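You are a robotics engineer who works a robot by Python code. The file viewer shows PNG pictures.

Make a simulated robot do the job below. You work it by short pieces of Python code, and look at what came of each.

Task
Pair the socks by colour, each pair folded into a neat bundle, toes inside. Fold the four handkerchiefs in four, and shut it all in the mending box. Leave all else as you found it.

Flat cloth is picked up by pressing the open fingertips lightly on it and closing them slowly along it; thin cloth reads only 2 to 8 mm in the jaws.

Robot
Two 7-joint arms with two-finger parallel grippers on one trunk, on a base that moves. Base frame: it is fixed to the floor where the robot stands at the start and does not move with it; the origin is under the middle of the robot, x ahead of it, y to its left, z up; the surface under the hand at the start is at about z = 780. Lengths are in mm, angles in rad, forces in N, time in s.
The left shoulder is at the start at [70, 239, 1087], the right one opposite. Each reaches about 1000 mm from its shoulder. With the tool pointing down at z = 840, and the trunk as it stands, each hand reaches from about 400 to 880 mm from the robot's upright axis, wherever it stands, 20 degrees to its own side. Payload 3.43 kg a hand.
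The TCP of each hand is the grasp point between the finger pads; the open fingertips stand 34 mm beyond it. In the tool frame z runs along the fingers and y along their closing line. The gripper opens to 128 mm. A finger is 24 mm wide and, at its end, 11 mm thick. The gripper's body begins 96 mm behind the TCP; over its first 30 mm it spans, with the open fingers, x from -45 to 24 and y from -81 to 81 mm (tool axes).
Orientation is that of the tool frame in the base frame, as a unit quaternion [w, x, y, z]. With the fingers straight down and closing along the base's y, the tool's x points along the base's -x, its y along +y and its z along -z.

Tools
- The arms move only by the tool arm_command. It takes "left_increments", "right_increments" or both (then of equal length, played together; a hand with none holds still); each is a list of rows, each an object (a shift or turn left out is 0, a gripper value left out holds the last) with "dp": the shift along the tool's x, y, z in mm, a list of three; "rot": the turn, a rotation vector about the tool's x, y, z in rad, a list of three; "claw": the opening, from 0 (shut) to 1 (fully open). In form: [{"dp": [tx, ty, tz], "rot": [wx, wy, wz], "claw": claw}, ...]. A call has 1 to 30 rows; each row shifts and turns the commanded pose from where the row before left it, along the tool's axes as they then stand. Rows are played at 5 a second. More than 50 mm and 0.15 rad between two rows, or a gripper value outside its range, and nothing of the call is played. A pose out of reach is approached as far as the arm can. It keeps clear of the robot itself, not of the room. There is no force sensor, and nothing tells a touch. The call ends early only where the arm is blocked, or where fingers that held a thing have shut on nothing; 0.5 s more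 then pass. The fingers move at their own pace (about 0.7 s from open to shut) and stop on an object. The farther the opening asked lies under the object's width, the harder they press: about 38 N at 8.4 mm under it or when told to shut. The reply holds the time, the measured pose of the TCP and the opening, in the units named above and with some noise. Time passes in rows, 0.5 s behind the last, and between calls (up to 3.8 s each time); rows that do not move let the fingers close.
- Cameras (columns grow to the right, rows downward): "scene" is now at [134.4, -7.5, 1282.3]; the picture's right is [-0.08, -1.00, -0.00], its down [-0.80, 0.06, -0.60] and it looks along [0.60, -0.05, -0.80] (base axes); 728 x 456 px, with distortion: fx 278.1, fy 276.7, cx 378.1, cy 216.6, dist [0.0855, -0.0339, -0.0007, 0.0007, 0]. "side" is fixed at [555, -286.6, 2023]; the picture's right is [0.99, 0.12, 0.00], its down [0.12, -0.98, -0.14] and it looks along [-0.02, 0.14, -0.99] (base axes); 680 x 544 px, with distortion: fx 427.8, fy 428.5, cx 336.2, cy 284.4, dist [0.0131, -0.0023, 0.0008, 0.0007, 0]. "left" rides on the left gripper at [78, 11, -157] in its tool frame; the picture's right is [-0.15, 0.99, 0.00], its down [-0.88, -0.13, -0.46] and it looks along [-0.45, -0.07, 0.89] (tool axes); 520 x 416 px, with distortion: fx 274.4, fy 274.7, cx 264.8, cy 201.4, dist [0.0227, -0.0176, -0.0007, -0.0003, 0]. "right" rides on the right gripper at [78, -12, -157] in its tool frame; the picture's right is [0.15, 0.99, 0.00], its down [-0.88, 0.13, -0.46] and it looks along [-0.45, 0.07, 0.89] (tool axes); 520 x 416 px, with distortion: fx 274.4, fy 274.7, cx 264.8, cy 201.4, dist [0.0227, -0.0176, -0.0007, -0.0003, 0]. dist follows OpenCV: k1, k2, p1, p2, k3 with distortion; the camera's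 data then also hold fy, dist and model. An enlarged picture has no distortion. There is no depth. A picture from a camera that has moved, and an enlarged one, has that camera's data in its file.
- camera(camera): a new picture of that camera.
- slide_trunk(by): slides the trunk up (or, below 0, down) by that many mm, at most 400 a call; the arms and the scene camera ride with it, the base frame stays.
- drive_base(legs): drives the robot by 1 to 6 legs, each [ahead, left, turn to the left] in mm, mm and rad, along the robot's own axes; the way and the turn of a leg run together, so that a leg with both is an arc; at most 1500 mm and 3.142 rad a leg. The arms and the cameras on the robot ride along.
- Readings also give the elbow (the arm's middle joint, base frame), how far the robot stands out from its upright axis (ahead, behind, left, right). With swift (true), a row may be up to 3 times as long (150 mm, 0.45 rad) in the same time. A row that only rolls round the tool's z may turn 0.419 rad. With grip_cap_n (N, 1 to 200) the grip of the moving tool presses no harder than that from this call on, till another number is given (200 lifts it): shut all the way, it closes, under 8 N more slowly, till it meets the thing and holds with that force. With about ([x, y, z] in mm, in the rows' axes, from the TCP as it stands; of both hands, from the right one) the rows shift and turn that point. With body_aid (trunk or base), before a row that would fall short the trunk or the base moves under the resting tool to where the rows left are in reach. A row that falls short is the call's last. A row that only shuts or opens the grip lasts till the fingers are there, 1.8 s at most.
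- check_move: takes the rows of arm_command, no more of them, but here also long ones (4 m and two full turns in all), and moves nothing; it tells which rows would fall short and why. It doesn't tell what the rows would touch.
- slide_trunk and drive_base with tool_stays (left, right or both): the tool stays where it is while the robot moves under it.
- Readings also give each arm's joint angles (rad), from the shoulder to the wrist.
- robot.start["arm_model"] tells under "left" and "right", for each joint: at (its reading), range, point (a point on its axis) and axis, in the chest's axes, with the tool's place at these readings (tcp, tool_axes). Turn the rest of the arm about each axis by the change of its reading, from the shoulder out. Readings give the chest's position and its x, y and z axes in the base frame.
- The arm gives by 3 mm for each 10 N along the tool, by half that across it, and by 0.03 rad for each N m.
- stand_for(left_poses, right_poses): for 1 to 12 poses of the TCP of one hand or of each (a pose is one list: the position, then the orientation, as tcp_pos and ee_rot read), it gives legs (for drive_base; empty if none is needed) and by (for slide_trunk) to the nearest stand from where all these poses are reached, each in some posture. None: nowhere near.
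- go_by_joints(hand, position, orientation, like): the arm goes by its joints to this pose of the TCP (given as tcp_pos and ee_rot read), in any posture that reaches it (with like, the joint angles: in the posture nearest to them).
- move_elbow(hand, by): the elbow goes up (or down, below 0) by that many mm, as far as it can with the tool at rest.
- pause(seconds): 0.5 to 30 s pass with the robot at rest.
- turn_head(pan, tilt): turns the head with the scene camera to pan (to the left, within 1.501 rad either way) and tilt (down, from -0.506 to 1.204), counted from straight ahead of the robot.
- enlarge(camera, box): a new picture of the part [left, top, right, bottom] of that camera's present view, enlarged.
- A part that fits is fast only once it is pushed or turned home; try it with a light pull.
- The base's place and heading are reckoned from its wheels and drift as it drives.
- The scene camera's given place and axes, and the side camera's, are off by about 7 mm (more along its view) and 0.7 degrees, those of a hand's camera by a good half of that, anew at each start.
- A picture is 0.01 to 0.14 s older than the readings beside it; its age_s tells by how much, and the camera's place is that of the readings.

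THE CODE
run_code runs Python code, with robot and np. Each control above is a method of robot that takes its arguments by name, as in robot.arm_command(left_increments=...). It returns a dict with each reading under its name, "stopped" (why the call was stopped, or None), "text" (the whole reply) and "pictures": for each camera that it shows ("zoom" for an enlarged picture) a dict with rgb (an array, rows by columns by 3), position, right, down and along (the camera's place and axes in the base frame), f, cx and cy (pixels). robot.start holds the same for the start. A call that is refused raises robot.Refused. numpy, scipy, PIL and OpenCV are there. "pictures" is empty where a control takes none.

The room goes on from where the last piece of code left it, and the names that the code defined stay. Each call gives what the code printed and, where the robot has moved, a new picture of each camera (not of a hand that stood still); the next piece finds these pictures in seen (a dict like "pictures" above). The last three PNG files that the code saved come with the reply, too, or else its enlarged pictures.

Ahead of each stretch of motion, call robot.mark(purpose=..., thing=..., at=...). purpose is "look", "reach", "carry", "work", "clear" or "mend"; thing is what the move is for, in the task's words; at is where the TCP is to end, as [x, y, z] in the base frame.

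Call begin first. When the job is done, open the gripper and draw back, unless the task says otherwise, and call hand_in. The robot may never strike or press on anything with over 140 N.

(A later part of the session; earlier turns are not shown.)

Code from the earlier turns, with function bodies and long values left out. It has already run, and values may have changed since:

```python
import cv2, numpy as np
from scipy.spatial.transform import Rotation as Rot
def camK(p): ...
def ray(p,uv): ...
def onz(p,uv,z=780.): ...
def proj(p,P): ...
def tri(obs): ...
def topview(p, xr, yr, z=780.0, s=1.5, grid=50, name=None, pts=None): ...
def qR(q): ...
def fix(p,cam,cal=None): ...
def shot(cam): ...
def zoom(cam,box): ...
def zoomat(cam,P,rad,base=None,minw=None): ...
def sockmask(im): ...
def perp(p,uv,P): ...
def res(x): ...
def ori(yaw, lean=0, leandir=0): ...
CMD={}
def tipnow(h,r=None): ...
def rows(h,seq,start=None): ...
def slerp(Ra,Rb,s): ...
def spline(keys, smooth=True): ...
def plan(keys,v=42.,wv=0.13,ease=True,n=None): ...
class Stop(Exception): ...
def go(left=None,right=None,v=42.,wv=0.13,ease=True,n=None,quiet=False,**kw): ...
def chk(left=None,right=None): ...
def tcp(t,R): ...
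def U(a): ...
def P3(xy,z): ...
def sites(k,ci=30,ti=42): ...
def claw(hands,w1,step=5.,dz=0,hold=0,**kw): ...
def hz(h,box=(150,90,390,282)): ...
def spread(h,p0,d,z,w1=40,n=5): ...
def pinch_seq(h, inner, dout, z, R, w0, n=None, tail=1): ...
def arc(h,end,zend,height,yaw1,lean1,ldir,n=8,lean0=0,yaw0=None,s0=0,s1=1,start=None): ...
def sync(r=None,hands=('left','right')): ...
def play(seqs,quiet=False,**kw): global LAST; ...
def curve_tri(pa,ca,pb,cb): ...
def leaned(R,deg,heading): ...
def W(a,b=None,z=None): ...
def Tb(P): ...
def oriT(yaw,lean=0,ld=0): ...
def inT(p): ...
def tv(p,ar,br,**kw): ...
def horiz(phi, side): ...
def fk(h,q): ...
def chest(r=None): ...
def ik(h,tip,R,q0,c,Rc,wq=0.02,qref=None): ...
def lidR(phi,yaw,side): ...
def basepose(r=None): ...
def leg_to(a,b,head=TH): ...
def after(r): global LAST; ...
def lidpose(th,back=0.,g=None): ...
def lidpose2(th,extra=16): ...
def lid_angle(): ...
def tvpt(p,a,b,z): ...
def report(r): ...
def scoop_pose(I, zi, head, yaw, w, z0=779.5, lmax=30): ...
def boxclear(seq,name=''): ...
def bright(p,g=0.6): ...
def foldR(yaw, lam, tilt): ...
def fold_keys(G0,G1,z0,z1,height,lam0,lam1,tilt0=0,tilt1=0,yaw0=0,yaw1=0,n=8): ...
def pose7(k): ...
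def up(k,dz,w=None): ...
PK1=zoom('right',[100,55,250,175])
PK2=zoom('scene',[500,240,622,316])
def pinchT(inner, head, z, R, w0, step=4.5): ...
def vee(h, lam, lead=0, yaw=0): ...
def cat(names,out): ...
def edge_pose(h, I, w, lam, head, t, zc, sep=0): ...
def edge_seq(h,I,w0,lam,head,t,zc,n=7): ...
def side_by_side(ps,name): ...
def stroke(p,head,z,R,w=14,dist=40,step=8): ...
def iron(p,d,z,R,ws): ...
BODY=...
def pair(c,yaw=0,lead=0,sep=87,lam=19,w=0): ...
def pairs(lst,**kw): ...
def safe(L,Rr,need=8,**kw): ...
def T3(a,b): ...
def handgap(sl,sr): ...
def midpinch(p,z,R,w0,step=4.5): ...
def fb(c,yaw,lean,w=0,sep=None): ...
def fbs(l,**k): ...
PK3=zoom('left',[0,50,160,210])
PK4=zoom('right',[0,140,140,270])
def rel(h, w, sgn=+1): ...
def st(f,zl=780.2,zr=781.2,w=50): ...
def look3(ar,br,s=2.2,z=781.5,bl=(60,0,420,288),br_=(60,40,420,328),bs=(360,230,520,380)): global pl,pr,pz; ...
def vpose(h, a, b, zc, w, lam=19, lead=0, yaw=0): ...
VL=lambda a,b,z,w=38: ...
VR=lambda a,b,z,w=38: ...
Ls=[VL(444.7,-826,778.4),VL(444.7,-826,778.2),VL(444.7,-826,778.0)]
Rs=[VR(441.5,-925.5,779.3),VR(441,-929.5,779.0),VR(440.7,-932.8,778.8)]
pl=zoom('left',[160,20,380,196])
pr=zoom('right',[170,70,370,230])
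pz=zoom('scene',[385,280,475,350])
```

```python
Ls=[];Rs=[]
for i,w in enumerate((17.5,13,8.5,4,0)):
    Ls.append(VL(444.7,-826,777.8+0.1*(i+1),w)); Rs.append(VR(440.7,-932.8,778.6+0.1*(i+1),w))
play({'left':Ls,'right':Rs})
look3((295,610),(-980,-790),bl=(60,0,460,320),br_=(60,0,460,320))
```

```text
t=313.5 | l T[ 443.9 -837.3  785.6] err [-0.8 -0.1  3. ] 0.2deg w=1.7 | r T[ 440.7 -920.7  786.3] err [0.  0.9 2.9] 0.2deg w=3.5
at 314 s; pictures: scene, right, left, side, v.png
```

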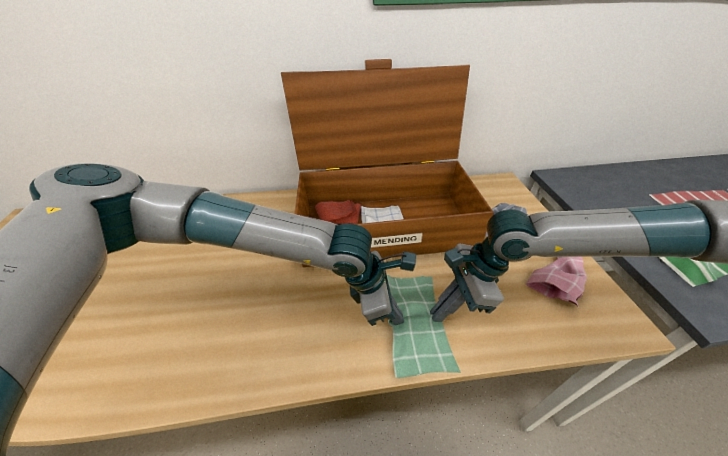

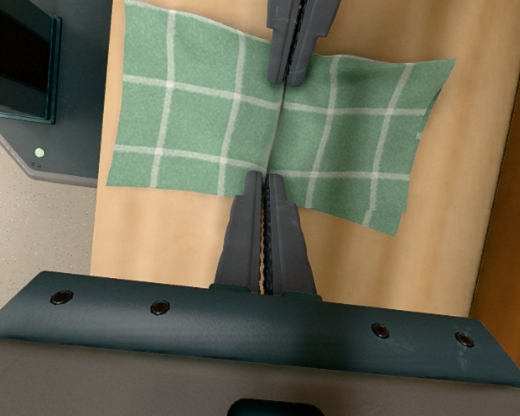

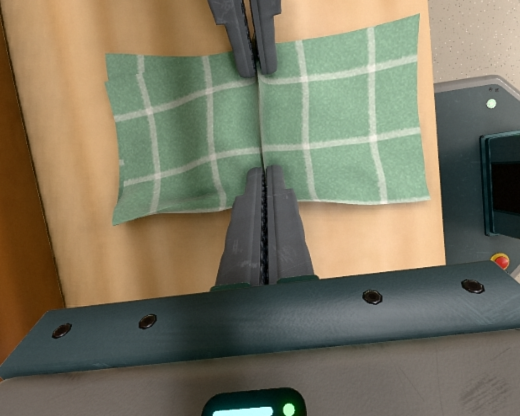

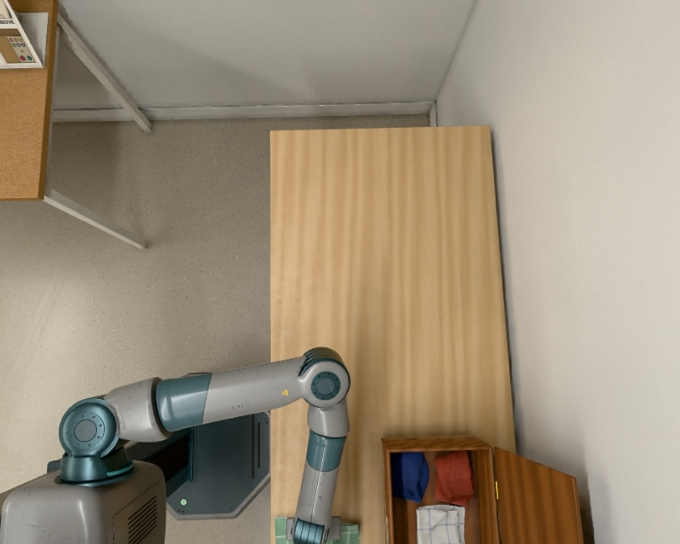

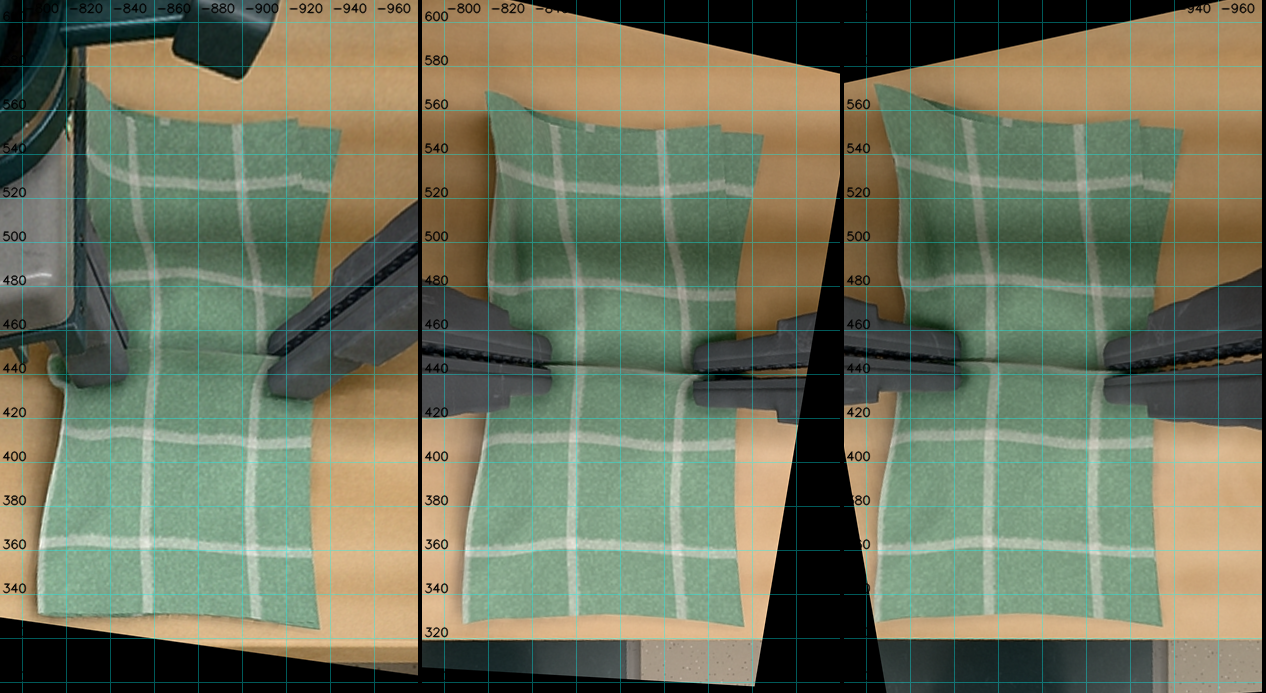

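```python
def pair2(c,lead=0,w=0,off=None,lam=21,yaw=0):
    off=OFF if off is None else off; c=np.array(c,float); o=Rot.from_euler('z',yaw,degrees=True).apply(off)
    return (W(c+o),vee('left',lam,lead,yaw),w),(W(c-o),vee('right',lam,lead,yaw),w)
def pairs2(l,**k):
    ps=[pair2(*a,**k) for a in l]; return [p[0] for p in ps],[p[1] for p in ps]
OFF=(Tb(CMD['left'][0])-Tb(CMD['right'][0]))/2; OFF[2]=-0.1; C0=(Tb(CMD['left'][0])+Tb(CMD['right'][0]))/2; print(OFF,C0)
LA,RA=pairs2([((C0[0],C0[1],800),),((C0[0],C0[1],860),),((C0[0]+4,C0[1],930),)])
go(left=LA,right=RA,v=26)
pl=zoom('left',[160,20,380,196]); pr=zoom('right',[170,20,390,196]); pz=zoom('scene',[370,260,480,370]); side_by_side([pl,pr,pz],'w.png')
```

```text
[ 2.  42.2 -0.1] [ 442.7 -879.4  783. ]
t=315.6 | l T[ 447.4 -836.9  930.1] err [-1.3  0.3  0.2] 0.3deg w=1.7 | r T[ 444.6 -920.7  930.1] err [-0.1  0.9 -0. ] 0.3deg w=3.4
at 316 s; pictures: scene, right, left, side, w.png
```

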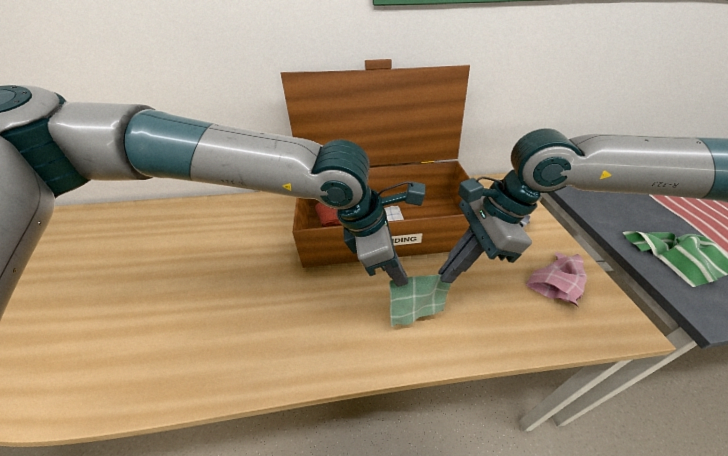

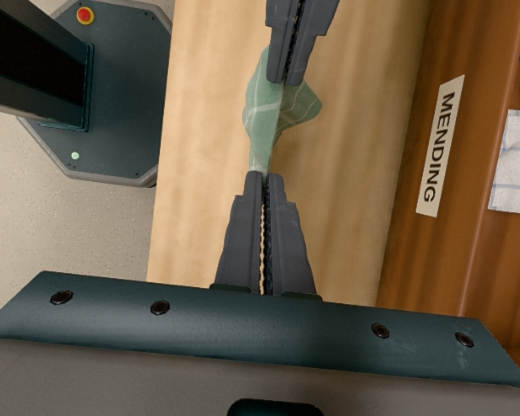

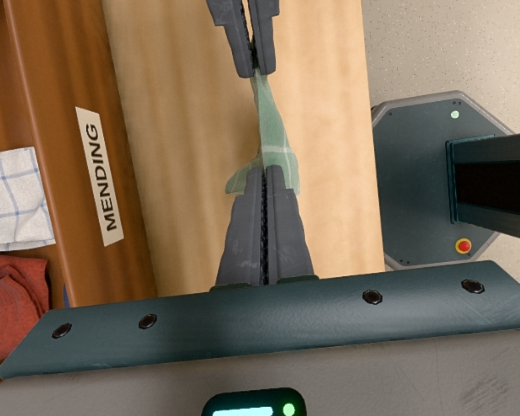

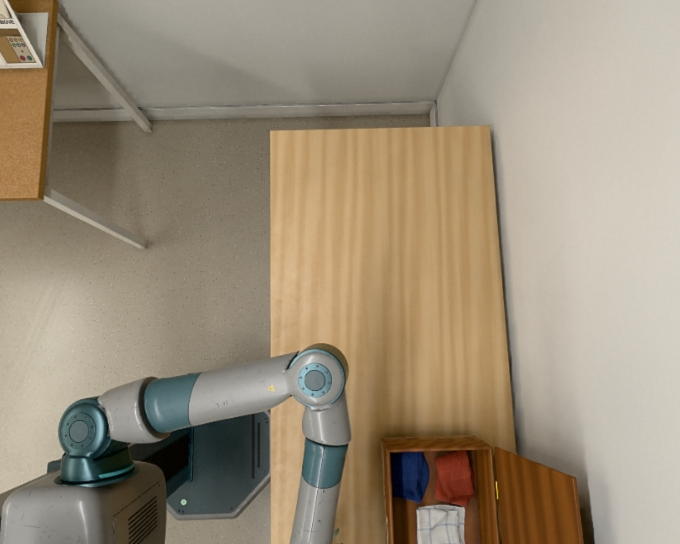

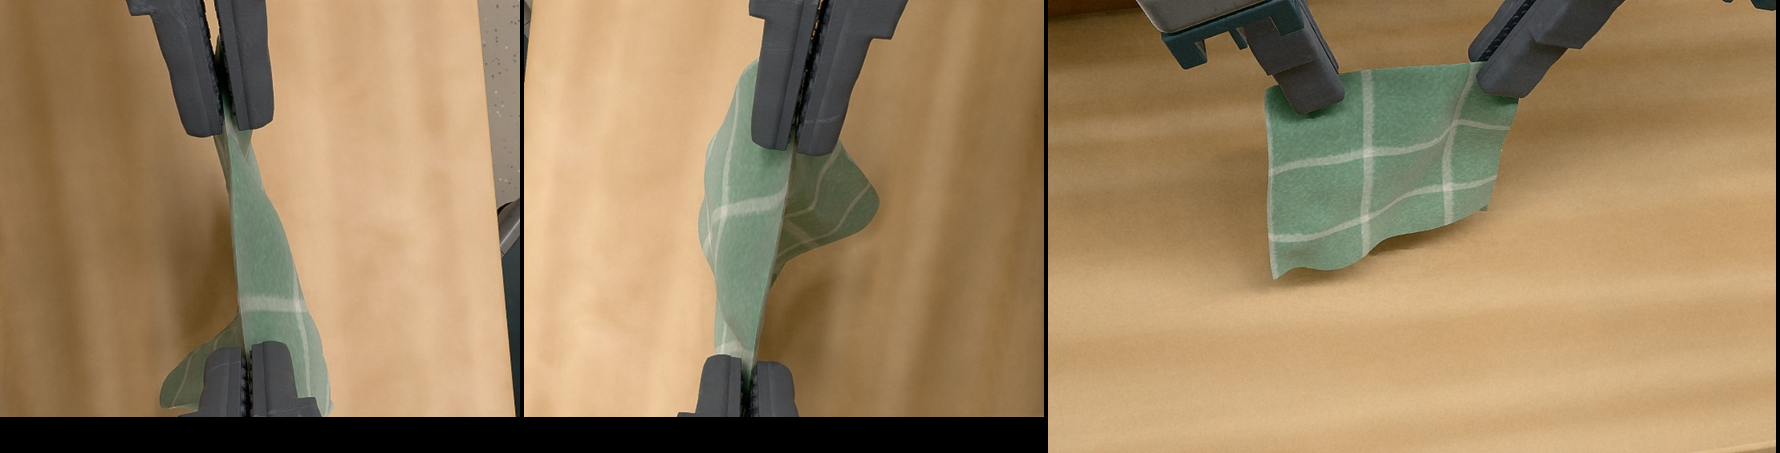

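```python
q1=zoom('right',[230,35,340,185]); q2=zoom('left',[210,60,320,210]); q3=zoom('scene',[380,268,460,340]); side_by_side([q1,q2,q3],'w.png')
print(np.round(Tb(q1['position'])),np.round(Tb(q2['position'])),np.round(Tb(q3['position'])))
r=tri([(pl,(161,392)),(pr,(879-524,203))]); print('flare',np.round(Tb(r[0]),1),r[1])
```

```text
[ 434. -910. 1136.] [ 436. -844. 1133.] [ 136. -745. 1383.]
flare [ 492.5 -834.5  854.1] [1.9, 1.9]
at 317 s; pictures: w.png
```

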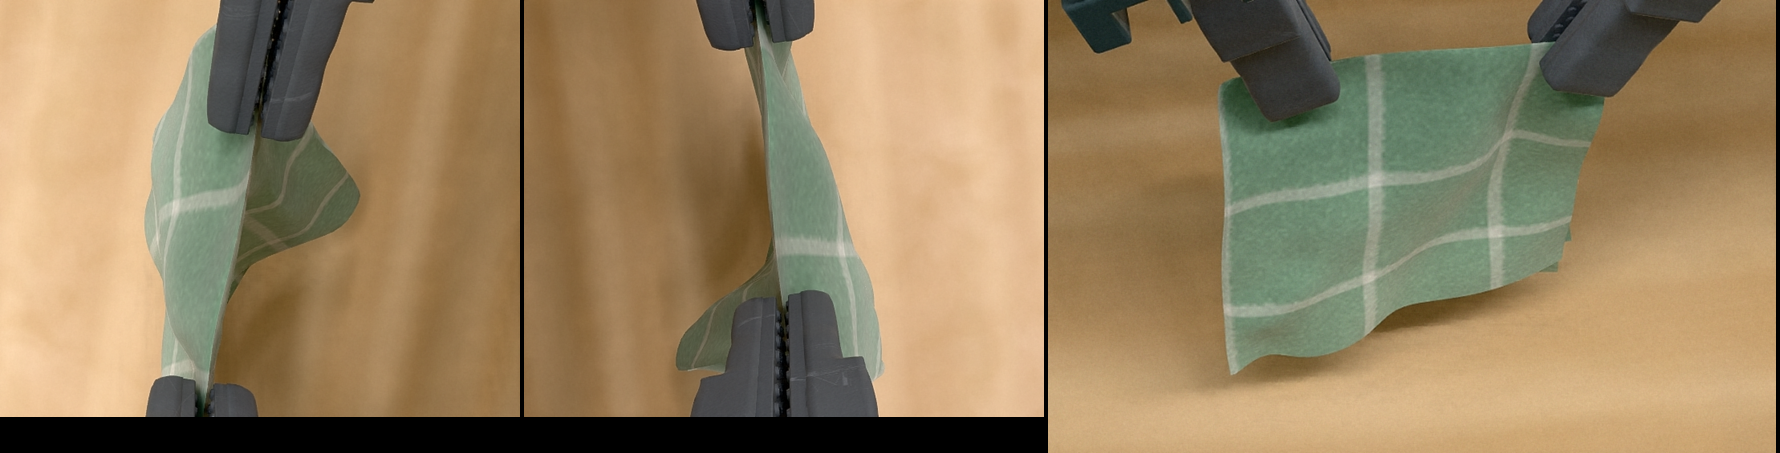

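```python
leg=leg_to(-14,-945); print(leg)
robot.mark(purpose="carry",thing="green handkerchief",at=[float(x) for x in W(735,-985,832)])
after(robot.drive_base(legs=[leg]))
```

```text
[-0.8638571612190473, -212.92388340354339, -0.006090474533274048]
t=319.1 | l T[  445.6 -1064.2   930.1] err [-0.7  0.7  0.8] 0.0deg w=1.7 | r T[  441.8 -1147.9   929.7] err [-0.7  0.7  0.8] 0.0deg w=3.4 
base [ -15.4 -951.7] -0.51 chest z 1177.9
at 319 s; pictures: scene, right, left, side
```

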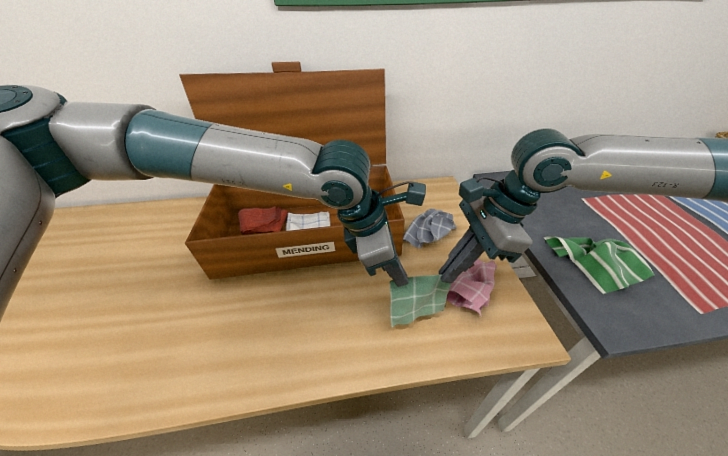

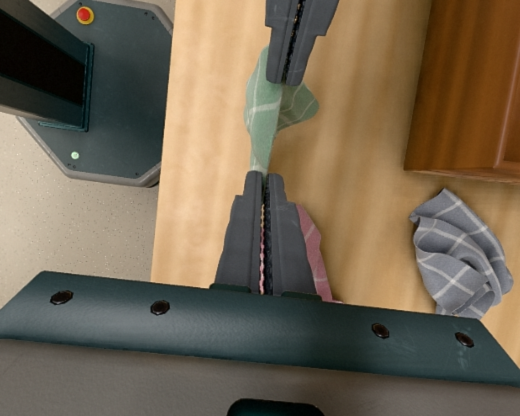

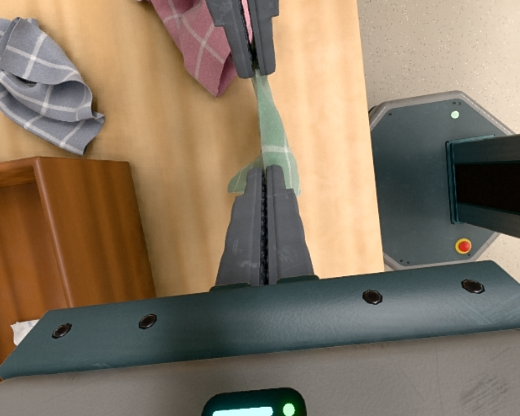

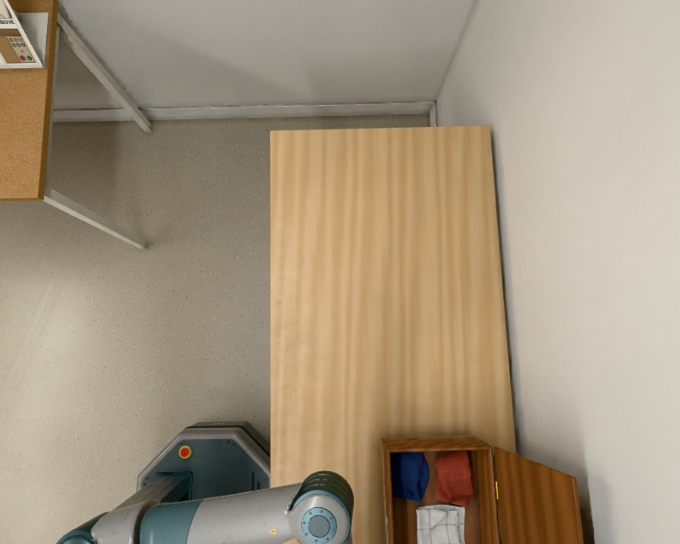

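```python
GR4=zoom('right',[395,175,520,325]); GR5=zoom('left',[0,5,125,165]); GR6=zoom('scene',[395,200,467,255]); side_by_side([GR4,GR5,GR6],'g.png')
pl=zoom('left',[0,130,200,290]); pr=zoom('right',[360,90,520,218]); pz=zoom('scene',[170,160,420,300])
from PIL import Image, ImageDraw
ims=[]
for p in(pl,pr,pz):
    im=Image.fromarray(np.array(p['rgb']).astype('uint8')); d=ImageDraw.Draw(im)
    for q in((623,-1106,780),(623,-1106,921),(630,-1099,921),(623,-611,780),(623,-611,921),(879,-611,921),(838,-787,792),(836,-910,792)):
        u,v=np.ravel(proj(p,W(*q)))[:2]; d.ellipse([u-2,v-2,u+2,v+2],outline=(0,255,255))
    ims.append(im)
Wd=sum(i.width for i in ims); out=Image.new('RGB',(Wd,max(i.height for i in ims))); x=0
for i in ims: out.paste(i,(x,0)); x+=i.width
out.save('v.png')
```

```text
at 320 s; pictures: g.png, v.png
```

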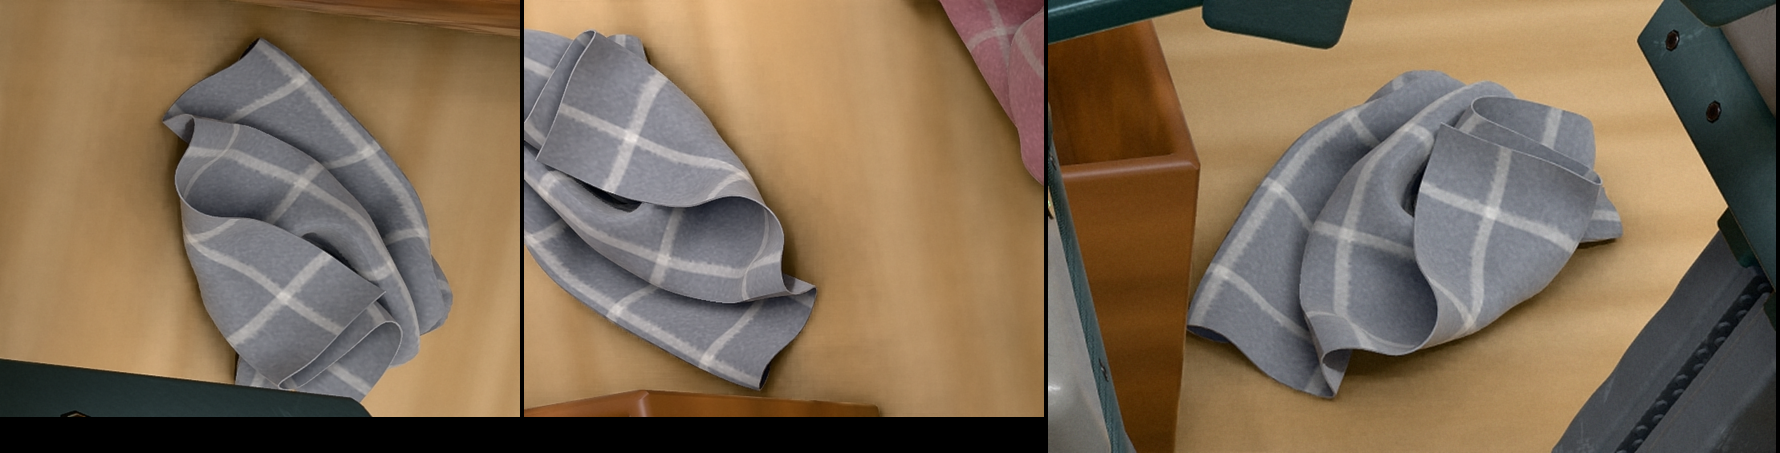

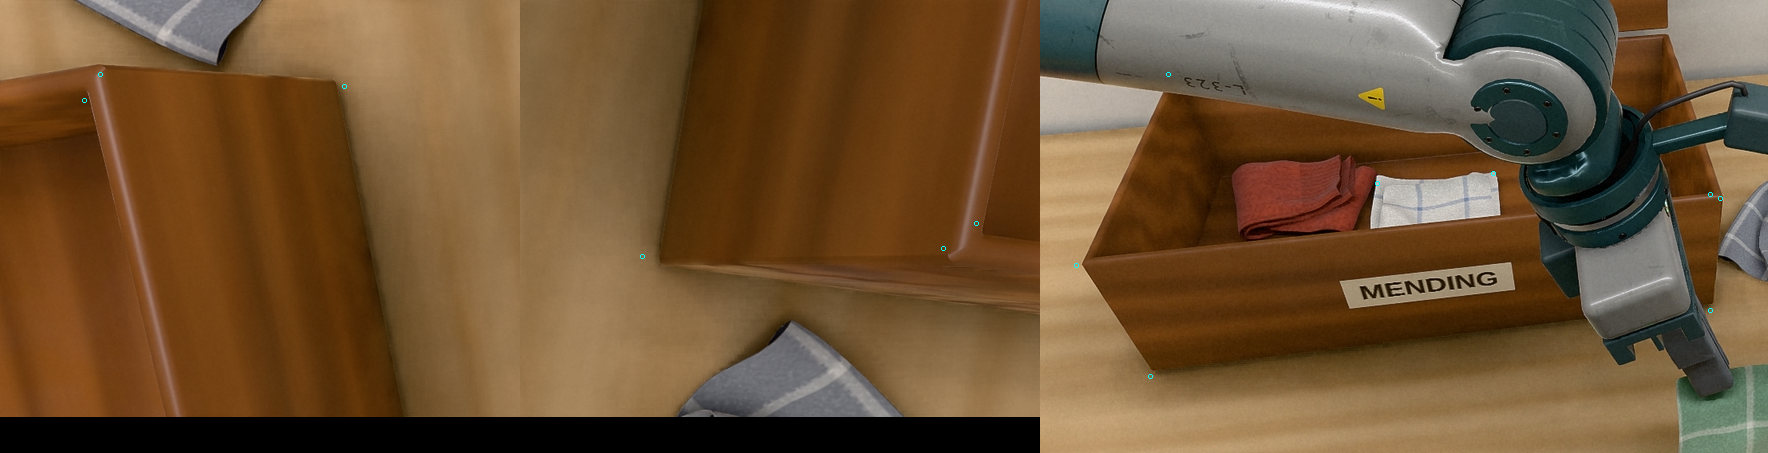

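```python
OFF=(Tb(CMD['left'][0])-Tb(CMD['right'][0]))/2; print(OFF,(Tb(CMD['left'][0])+Tb(CMD['right'][0]))/2)
OFF=np.array([2.,42.0,0])
def pair2(c,lead=0,w=0,roll=0,yaw=0,off=None,lam=21):
    # roll>0: both bodies tip to the left
    off=OFF if off is None else off; c=np.array(c,float); o=Rot.from_euler('z',yaw,degrees=True).apply(Rot.from_euler('x',-roll,degrees=True).apply(off))
    return (W(c+o),vee('left',lam+roll,lead,yaw),w),(W(c-o),vee('right',lam-roll,lead,yaw),w)
for b in(-970,-980,-990):
    for roll in(0,4,8):
        l,r=pair2((733,b,799+roll*0.7),3,0,roll); boxclear([r],'b %d roll %d  ltip z %.0f rtip z %.0f'%(b,roll,l[0][2],r[0][2]))
print(np.unique(BODY[:,2]),[ (BODY[BODY[:,2]==z].min(0),BODY[BODY[:,2]==z].max(0)) for z in np.unique(BODY[:,2])])
```

```text
[ 1.9 41.9  0.2] [  444.4 -1106.8   929.1]
b -970 roll 0  ltip z 799 rtip z 799 clearance to box 0, body over table 122
b -970 roll 4  ltip z 799 rtip z 805 clearance to box 5, body over table 134
b -970 roll 8  ltip z 799 rtip z 810 clearance to box 14, body over table 145
b -980 roll 0  ltip z 799 rtip z 799 clearance to box 1, body over table 122
b -980 roll 4  ltip z 799 rtip z 805 clearance to box 0, body over table 134
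b -980 roll 8  ltip z 799 rtip z 810 clearance to box 5, body over table 145
b -990 roll 0  ltip z 799 rtip z 799 clearance to box 0, body over table 122
b -990 roll 4  ltip z 799 rtip z 805 clearance to box 4, body over table 134
b -990 roll 8  ltip z 799 rtip z 810 clearance to box 4, body over table 145
[-290. -250. -215. -200. -190. -172. -160. -145. -130.] [(array([ -52.8,  -54.4, -290. ]), array([  55. ,   54.4, -290. ])), (array([ -52.8,  -54.4, -250. ]), array([  55. ,   54.4, -250. ])), (array([  58.,  -32., -215.]), array([  98.,   32., -215.])), (array([ -52.8,  -54.4, -200. ]), array([  55. ,   54.4, -200. ])), (array([ -46.,  -81., -190.]), array([  24.,   81., -190.])), (array([  58.,  -32., -172.]), array([  98.,   32., -172.])), (array([ -46.,  -81., -160.]), array([  24.,   81., -160.])), (array([ -26.,  -81., -145.]), array([  24.,   81., -145.])), (array([ -46.,  -81., -130.]), array([  24.,   81., -130.]))]
at 320 s; pictures: none, as the robot has not moved
```

```python
def ona(p,uv,a):
    o=Tb(p['position']); q=Tb(onz(p,uv,700.)); f=(a-o[0])/(q[0]-o[0]); return o+f*(q-o)
for uv in((1232-1048,374),(1557-1048,271),(1370-1048,332)): print([np.round(ona(q3,uv,a)) for a in(430,445)])
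LA,RA=pairs2([((470,-1075,985),2,0,0,-0.5),((560,-970,1050),6),((680,-885,1060),12),((800,-858,1030),18),((848,-856,965),20),((855,-856,925),20)])
LB,RB=pairs2([((851,-856,906),19),((820,-856,897),14),((782,-856,875),9),((748,-856,838),5),((733,-856,804),3)])
safe(LA+LB,RA+RB)
```

```text
[array([ 430., -817.,  784.]), array([ 445., -821.,  754.])]
[array([ 430., -928.,  827.]), array([ 445., -938.,  798.])]
[array([ 430., -865.,  801.]), array([ 445., -871.,  772.])]
L clearance to box 5, body over table 127
R clearance to box 9, body over table 127
every row is in reach
at 320 s; pictures: scene, side
```

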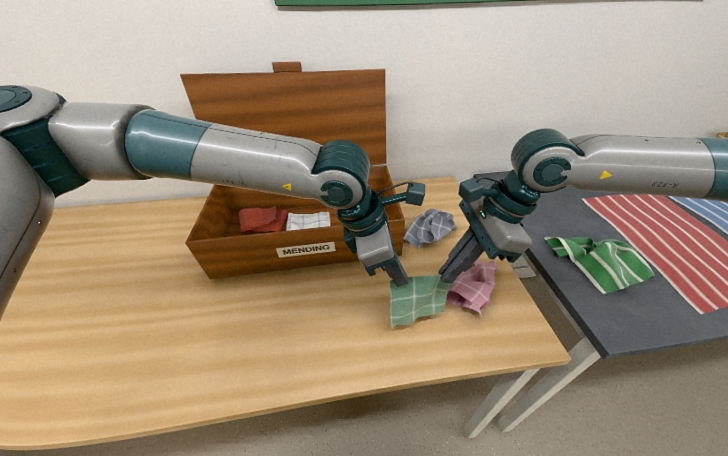

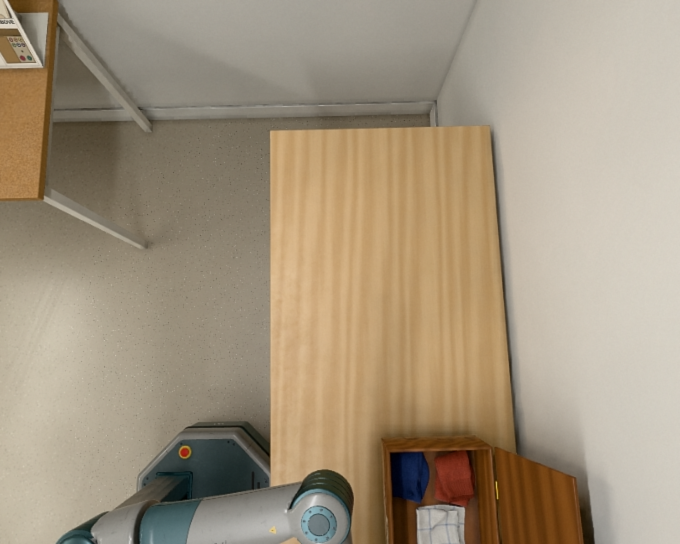

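```python
LA,RA=pairs2([((465,-1080,990),2,0,0,-0.5),((545,-985,1062),5),((670,-890,1070),10),((785,-860,1040),14),((830,-857,975),15),((838,-857,928),15)])
LB,RB=pairs2([((830,-857,906),13),((800,-857,895),10),((765,-857,870),6),((735,-857,835),2),((723,-857,804),0)])
safe(LA+LB,RA+RB)
robot.mark(purpose="carry",thing="green handkerchief",at=[float(x) for x in tcp(LB[-1][0],LB[-1][1])])
go(left=LA,right=RA,v=36)
pl=zoom('left',[160,20,380,236]); pr=zoom('right',[150,0,370,216]); pz=zoom('scene',[250,150,380,245]); side_by_side([pl,pr,pz],'w.png')
```

```text
L clearance to box 14, body over table 129
R clearance to box 10, body over table 129
every row is in reach
t=325.1 | l T[ 839.3 -813.3  928.5] err [-0.7  1.7  0.5] 0.3deg w=1.7 | r T[ 835.3 -897.2  929.3] err [-0.7  1.8  1.3] 0.2deg w=3.4
at 325 s; pictures: scene, right, left, side, w.png
```

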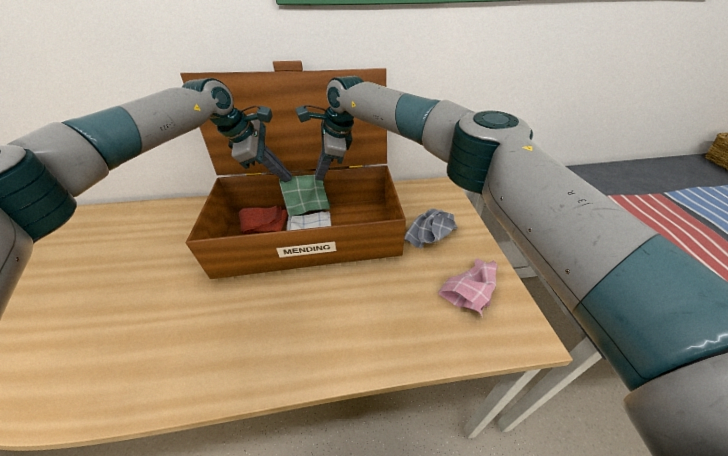

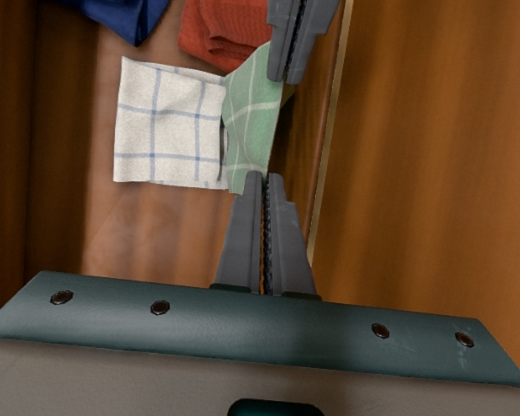

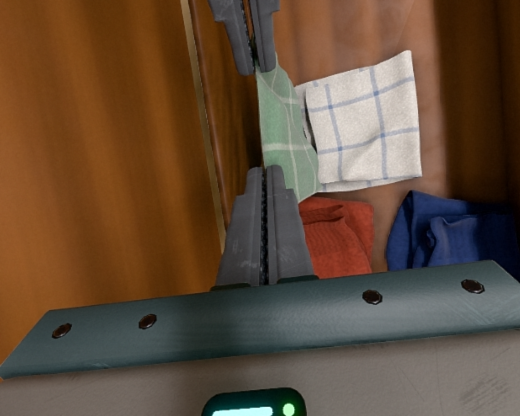

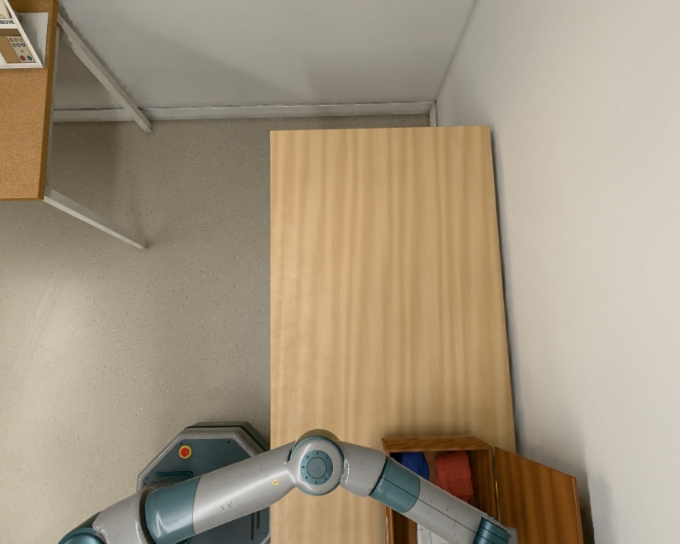

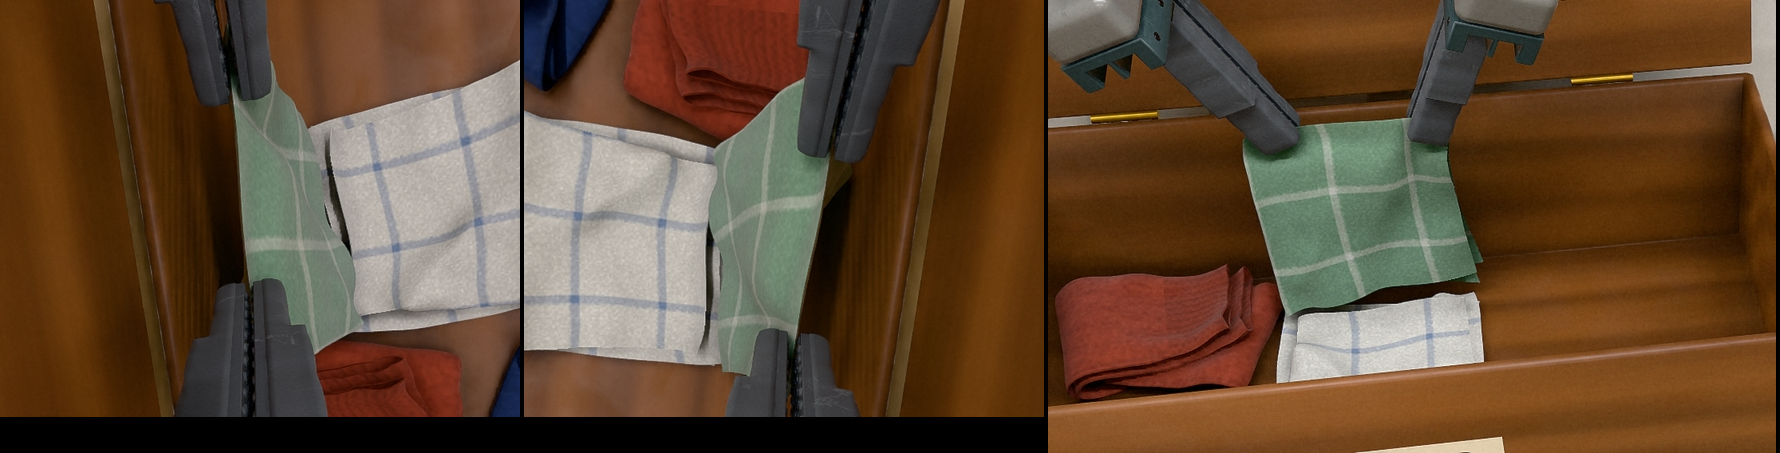

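```python
LB,RB=pairs2([((851,-856,926),19),((852,-856,911),19),((830,-856,903),14),((797,-856,891),9),((762,-856,866),4),((731,-856,833),-1),((715,-856,805),-4)])
safe(LB,RB,v=20)
go(left=LB,right=RB,v=20)
pl=zoom('left',[110,20,340,250]); pr=zoom('right',[200,0,450,236]); side_by_side([pl,pr],'w.png')
```

```text
L clearance to box 6, body over table 128
R clearance to box 10, body over table 128
every row is in reach
t=328.3 | l T[ 716.  -813.3  807. ] err [-1.   0.7  2. ] 0.3deg w=1.7 | r T[ 711.9 -897.1  806.6] err [-1.1  0.9  1.6] 0.2deg w=3.4
at 328 s; pictures: scene, right, left, side, w.png
```

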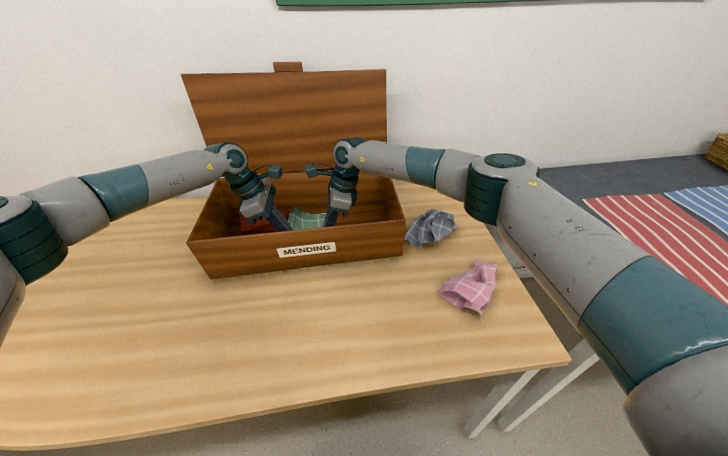

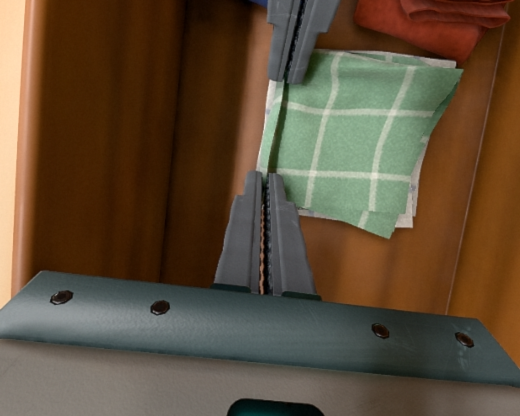

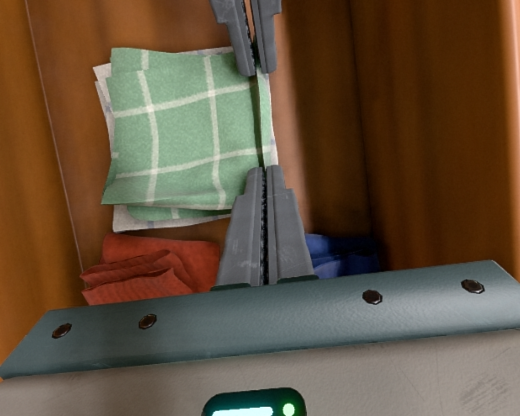

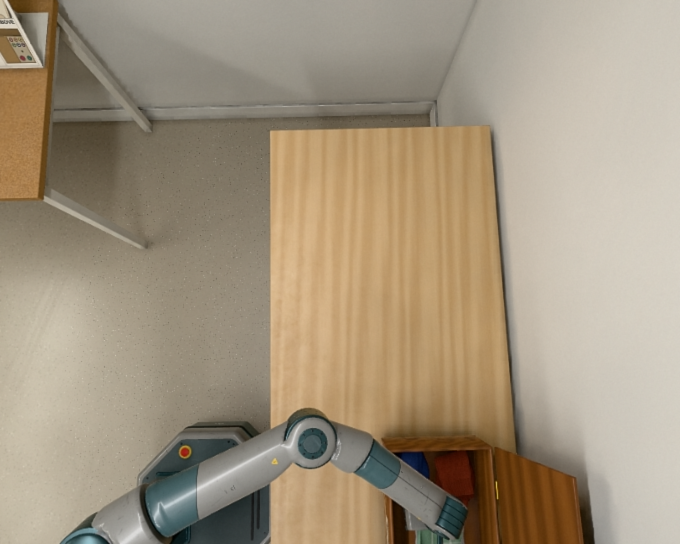

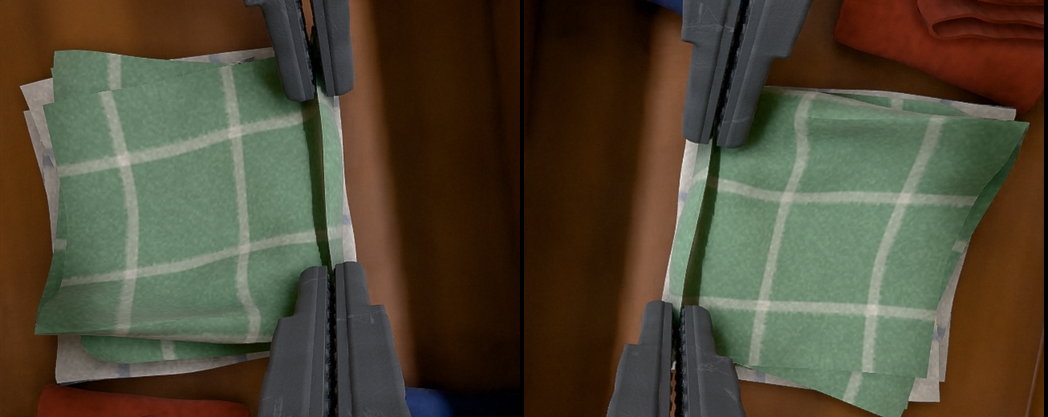

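```python
k1=pair2((704,-856,805),-8,22); Lk,Rk=pairs2([((687,-856,806),-14,22),((686,-856,835),-12,24)])
s1=plan({'left':[k1[0]],'right':[k1[1]]},n=3)
cm=dict(CMD); CMD['left']=k1[0]; CMD['right']=k1[1]
s2=plan({'left':Lk,'right':Rk},v=14); CMD.update(cm)
s={h:s1[h]+s2[h] for h in s1}; boxclear(s['left']); boxclear(s['right']); chk(left=s['left'],right=s['right'])
```

```text
clearance to box 12, body over table 117
 clearance to box 9, body over table 117
every row is in reach
at 328 s; pictures: scene, side
```

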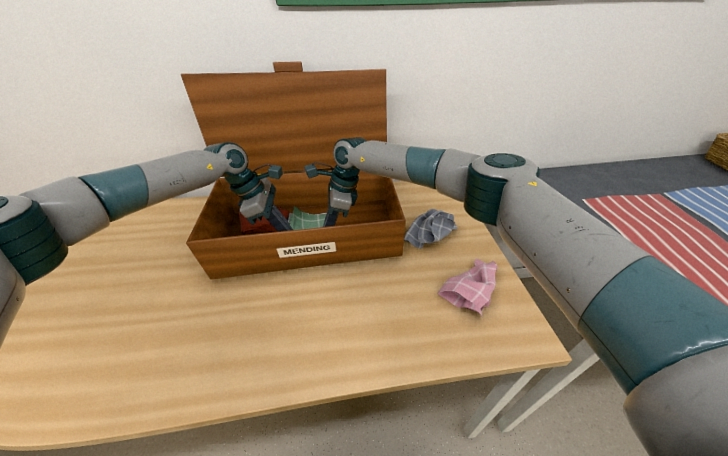

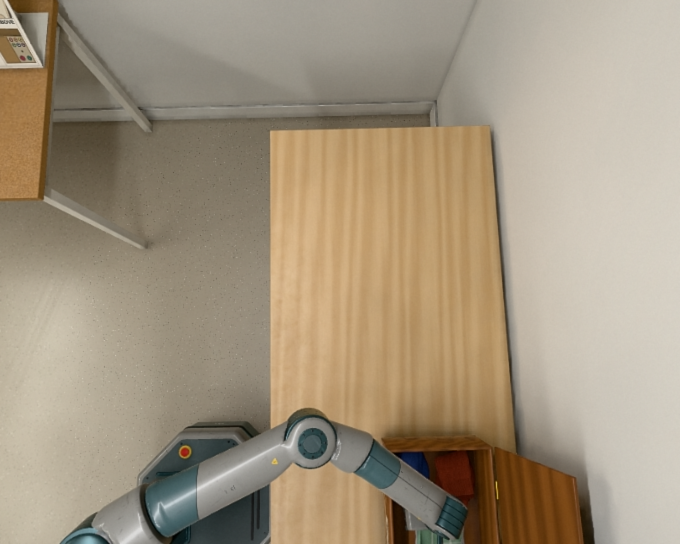

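```python
robot.mark(purpose="clear",thing="green handkerchief",at=[float(x) for x in tcp(Lk[-1][0],Lk[-1][1])])
play(s)
pl=zoom('left',[60,20,330,250]); pr=zoom('right',[220,10,490,240]); side_by_side([pl,pr],'w.png')
tv(pl,(670,870),(-950,-770),z=800,s=3.5,grid=20,name='a.png'); tv(pr,(670,870),(-950,-770),z=800,s=3.5,grid=20,name='b.png'); cat(['a.png','b.png'],'v.png')
```

```text
t=330.8 | l T[ 686.8 -812.6  835.7] err [-1.2  1.4  0.7] 0.5deg w=24.6 | r T[ 683.7 -896.8  836.3] err [-0.3  1.2  1.3] 0.4deg w=22.4
at 331 s; pictures: scene, right, left, side, w.png, v.png
```

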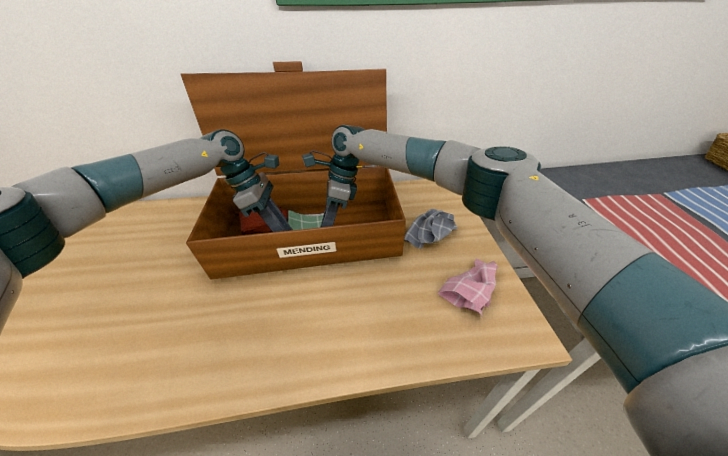

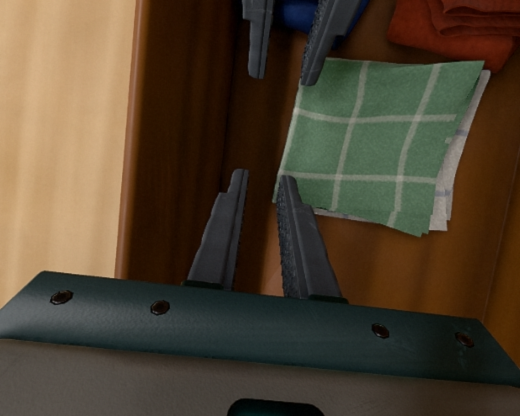

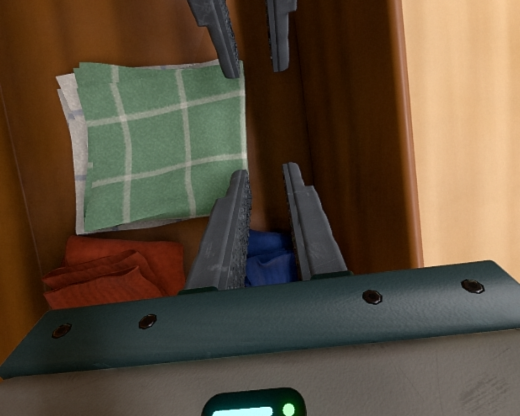

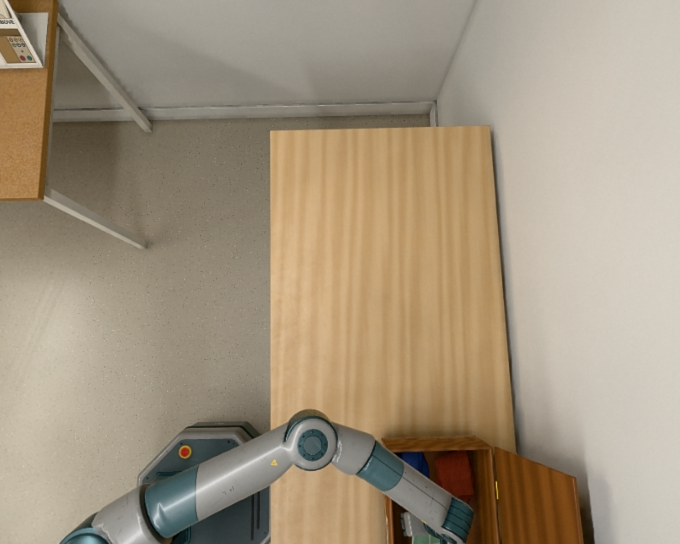

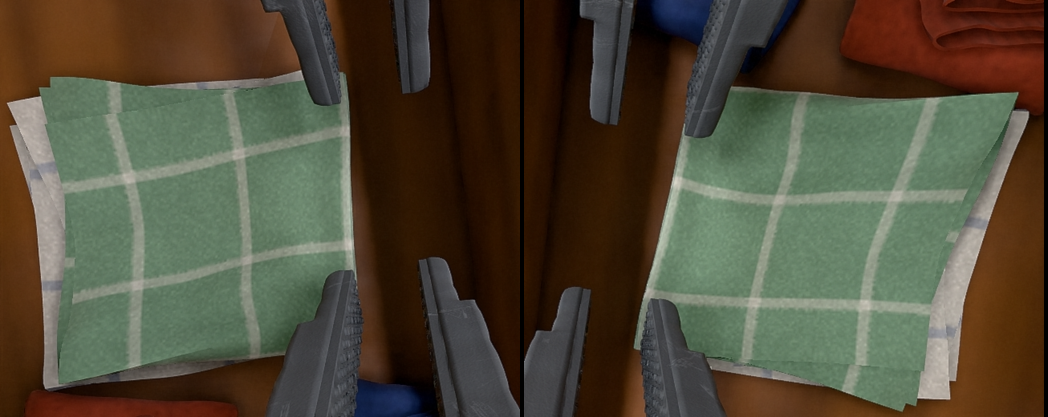

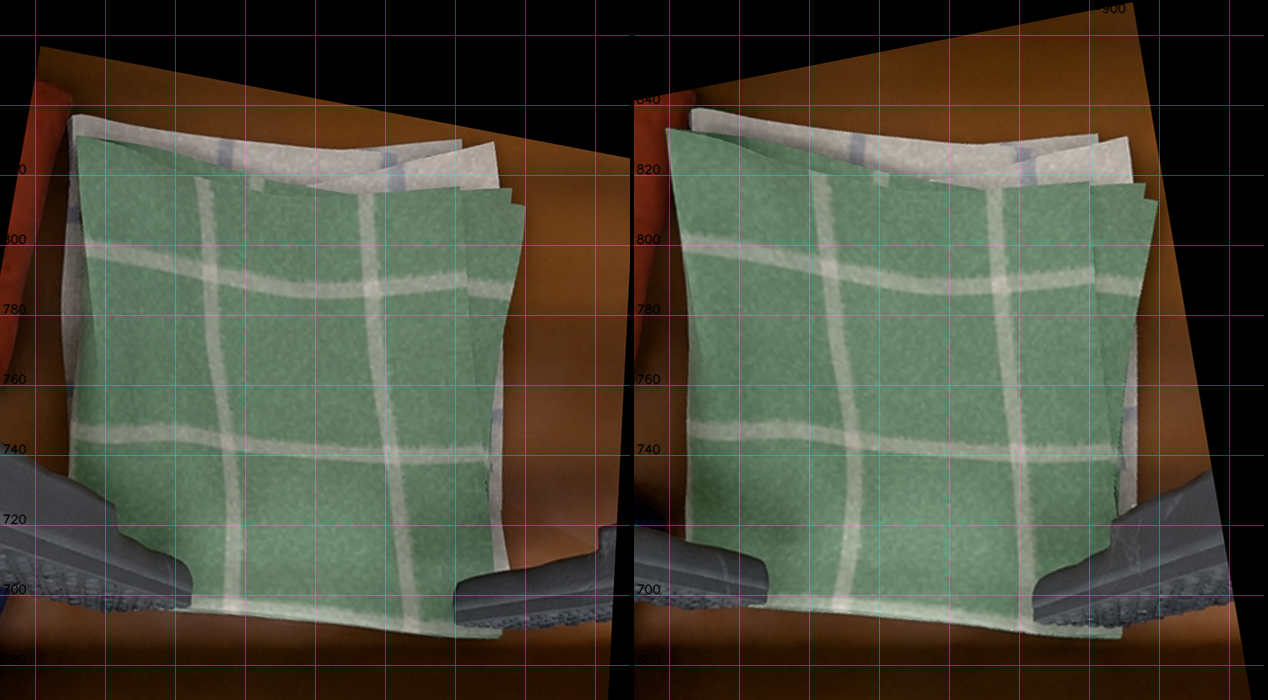

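```python
PK5=zoom('scene',[425,255,515,322]); side_by_side([PK1,PK3,PK4],'a.png'); side_by_side([PK2,PK5],'b.png')
for p in(PK1,PK2,PK3,PK4,PK5): print(np.round(Tb(p['position'])),p['rgb'].shape)
```

```text
[  436. -1091.  1230.] (417, 520, 3)
[ 137. -746. 1382.] (453, 728, 3)
[ 477. -971. 1102.] (417, 520, 3)
[ 286. -991. 1104.] (417, 520, 3)
[ 137. -964. 1383.] (453, 728, 3)
at 331 s; pictures: a.png, b.png
```

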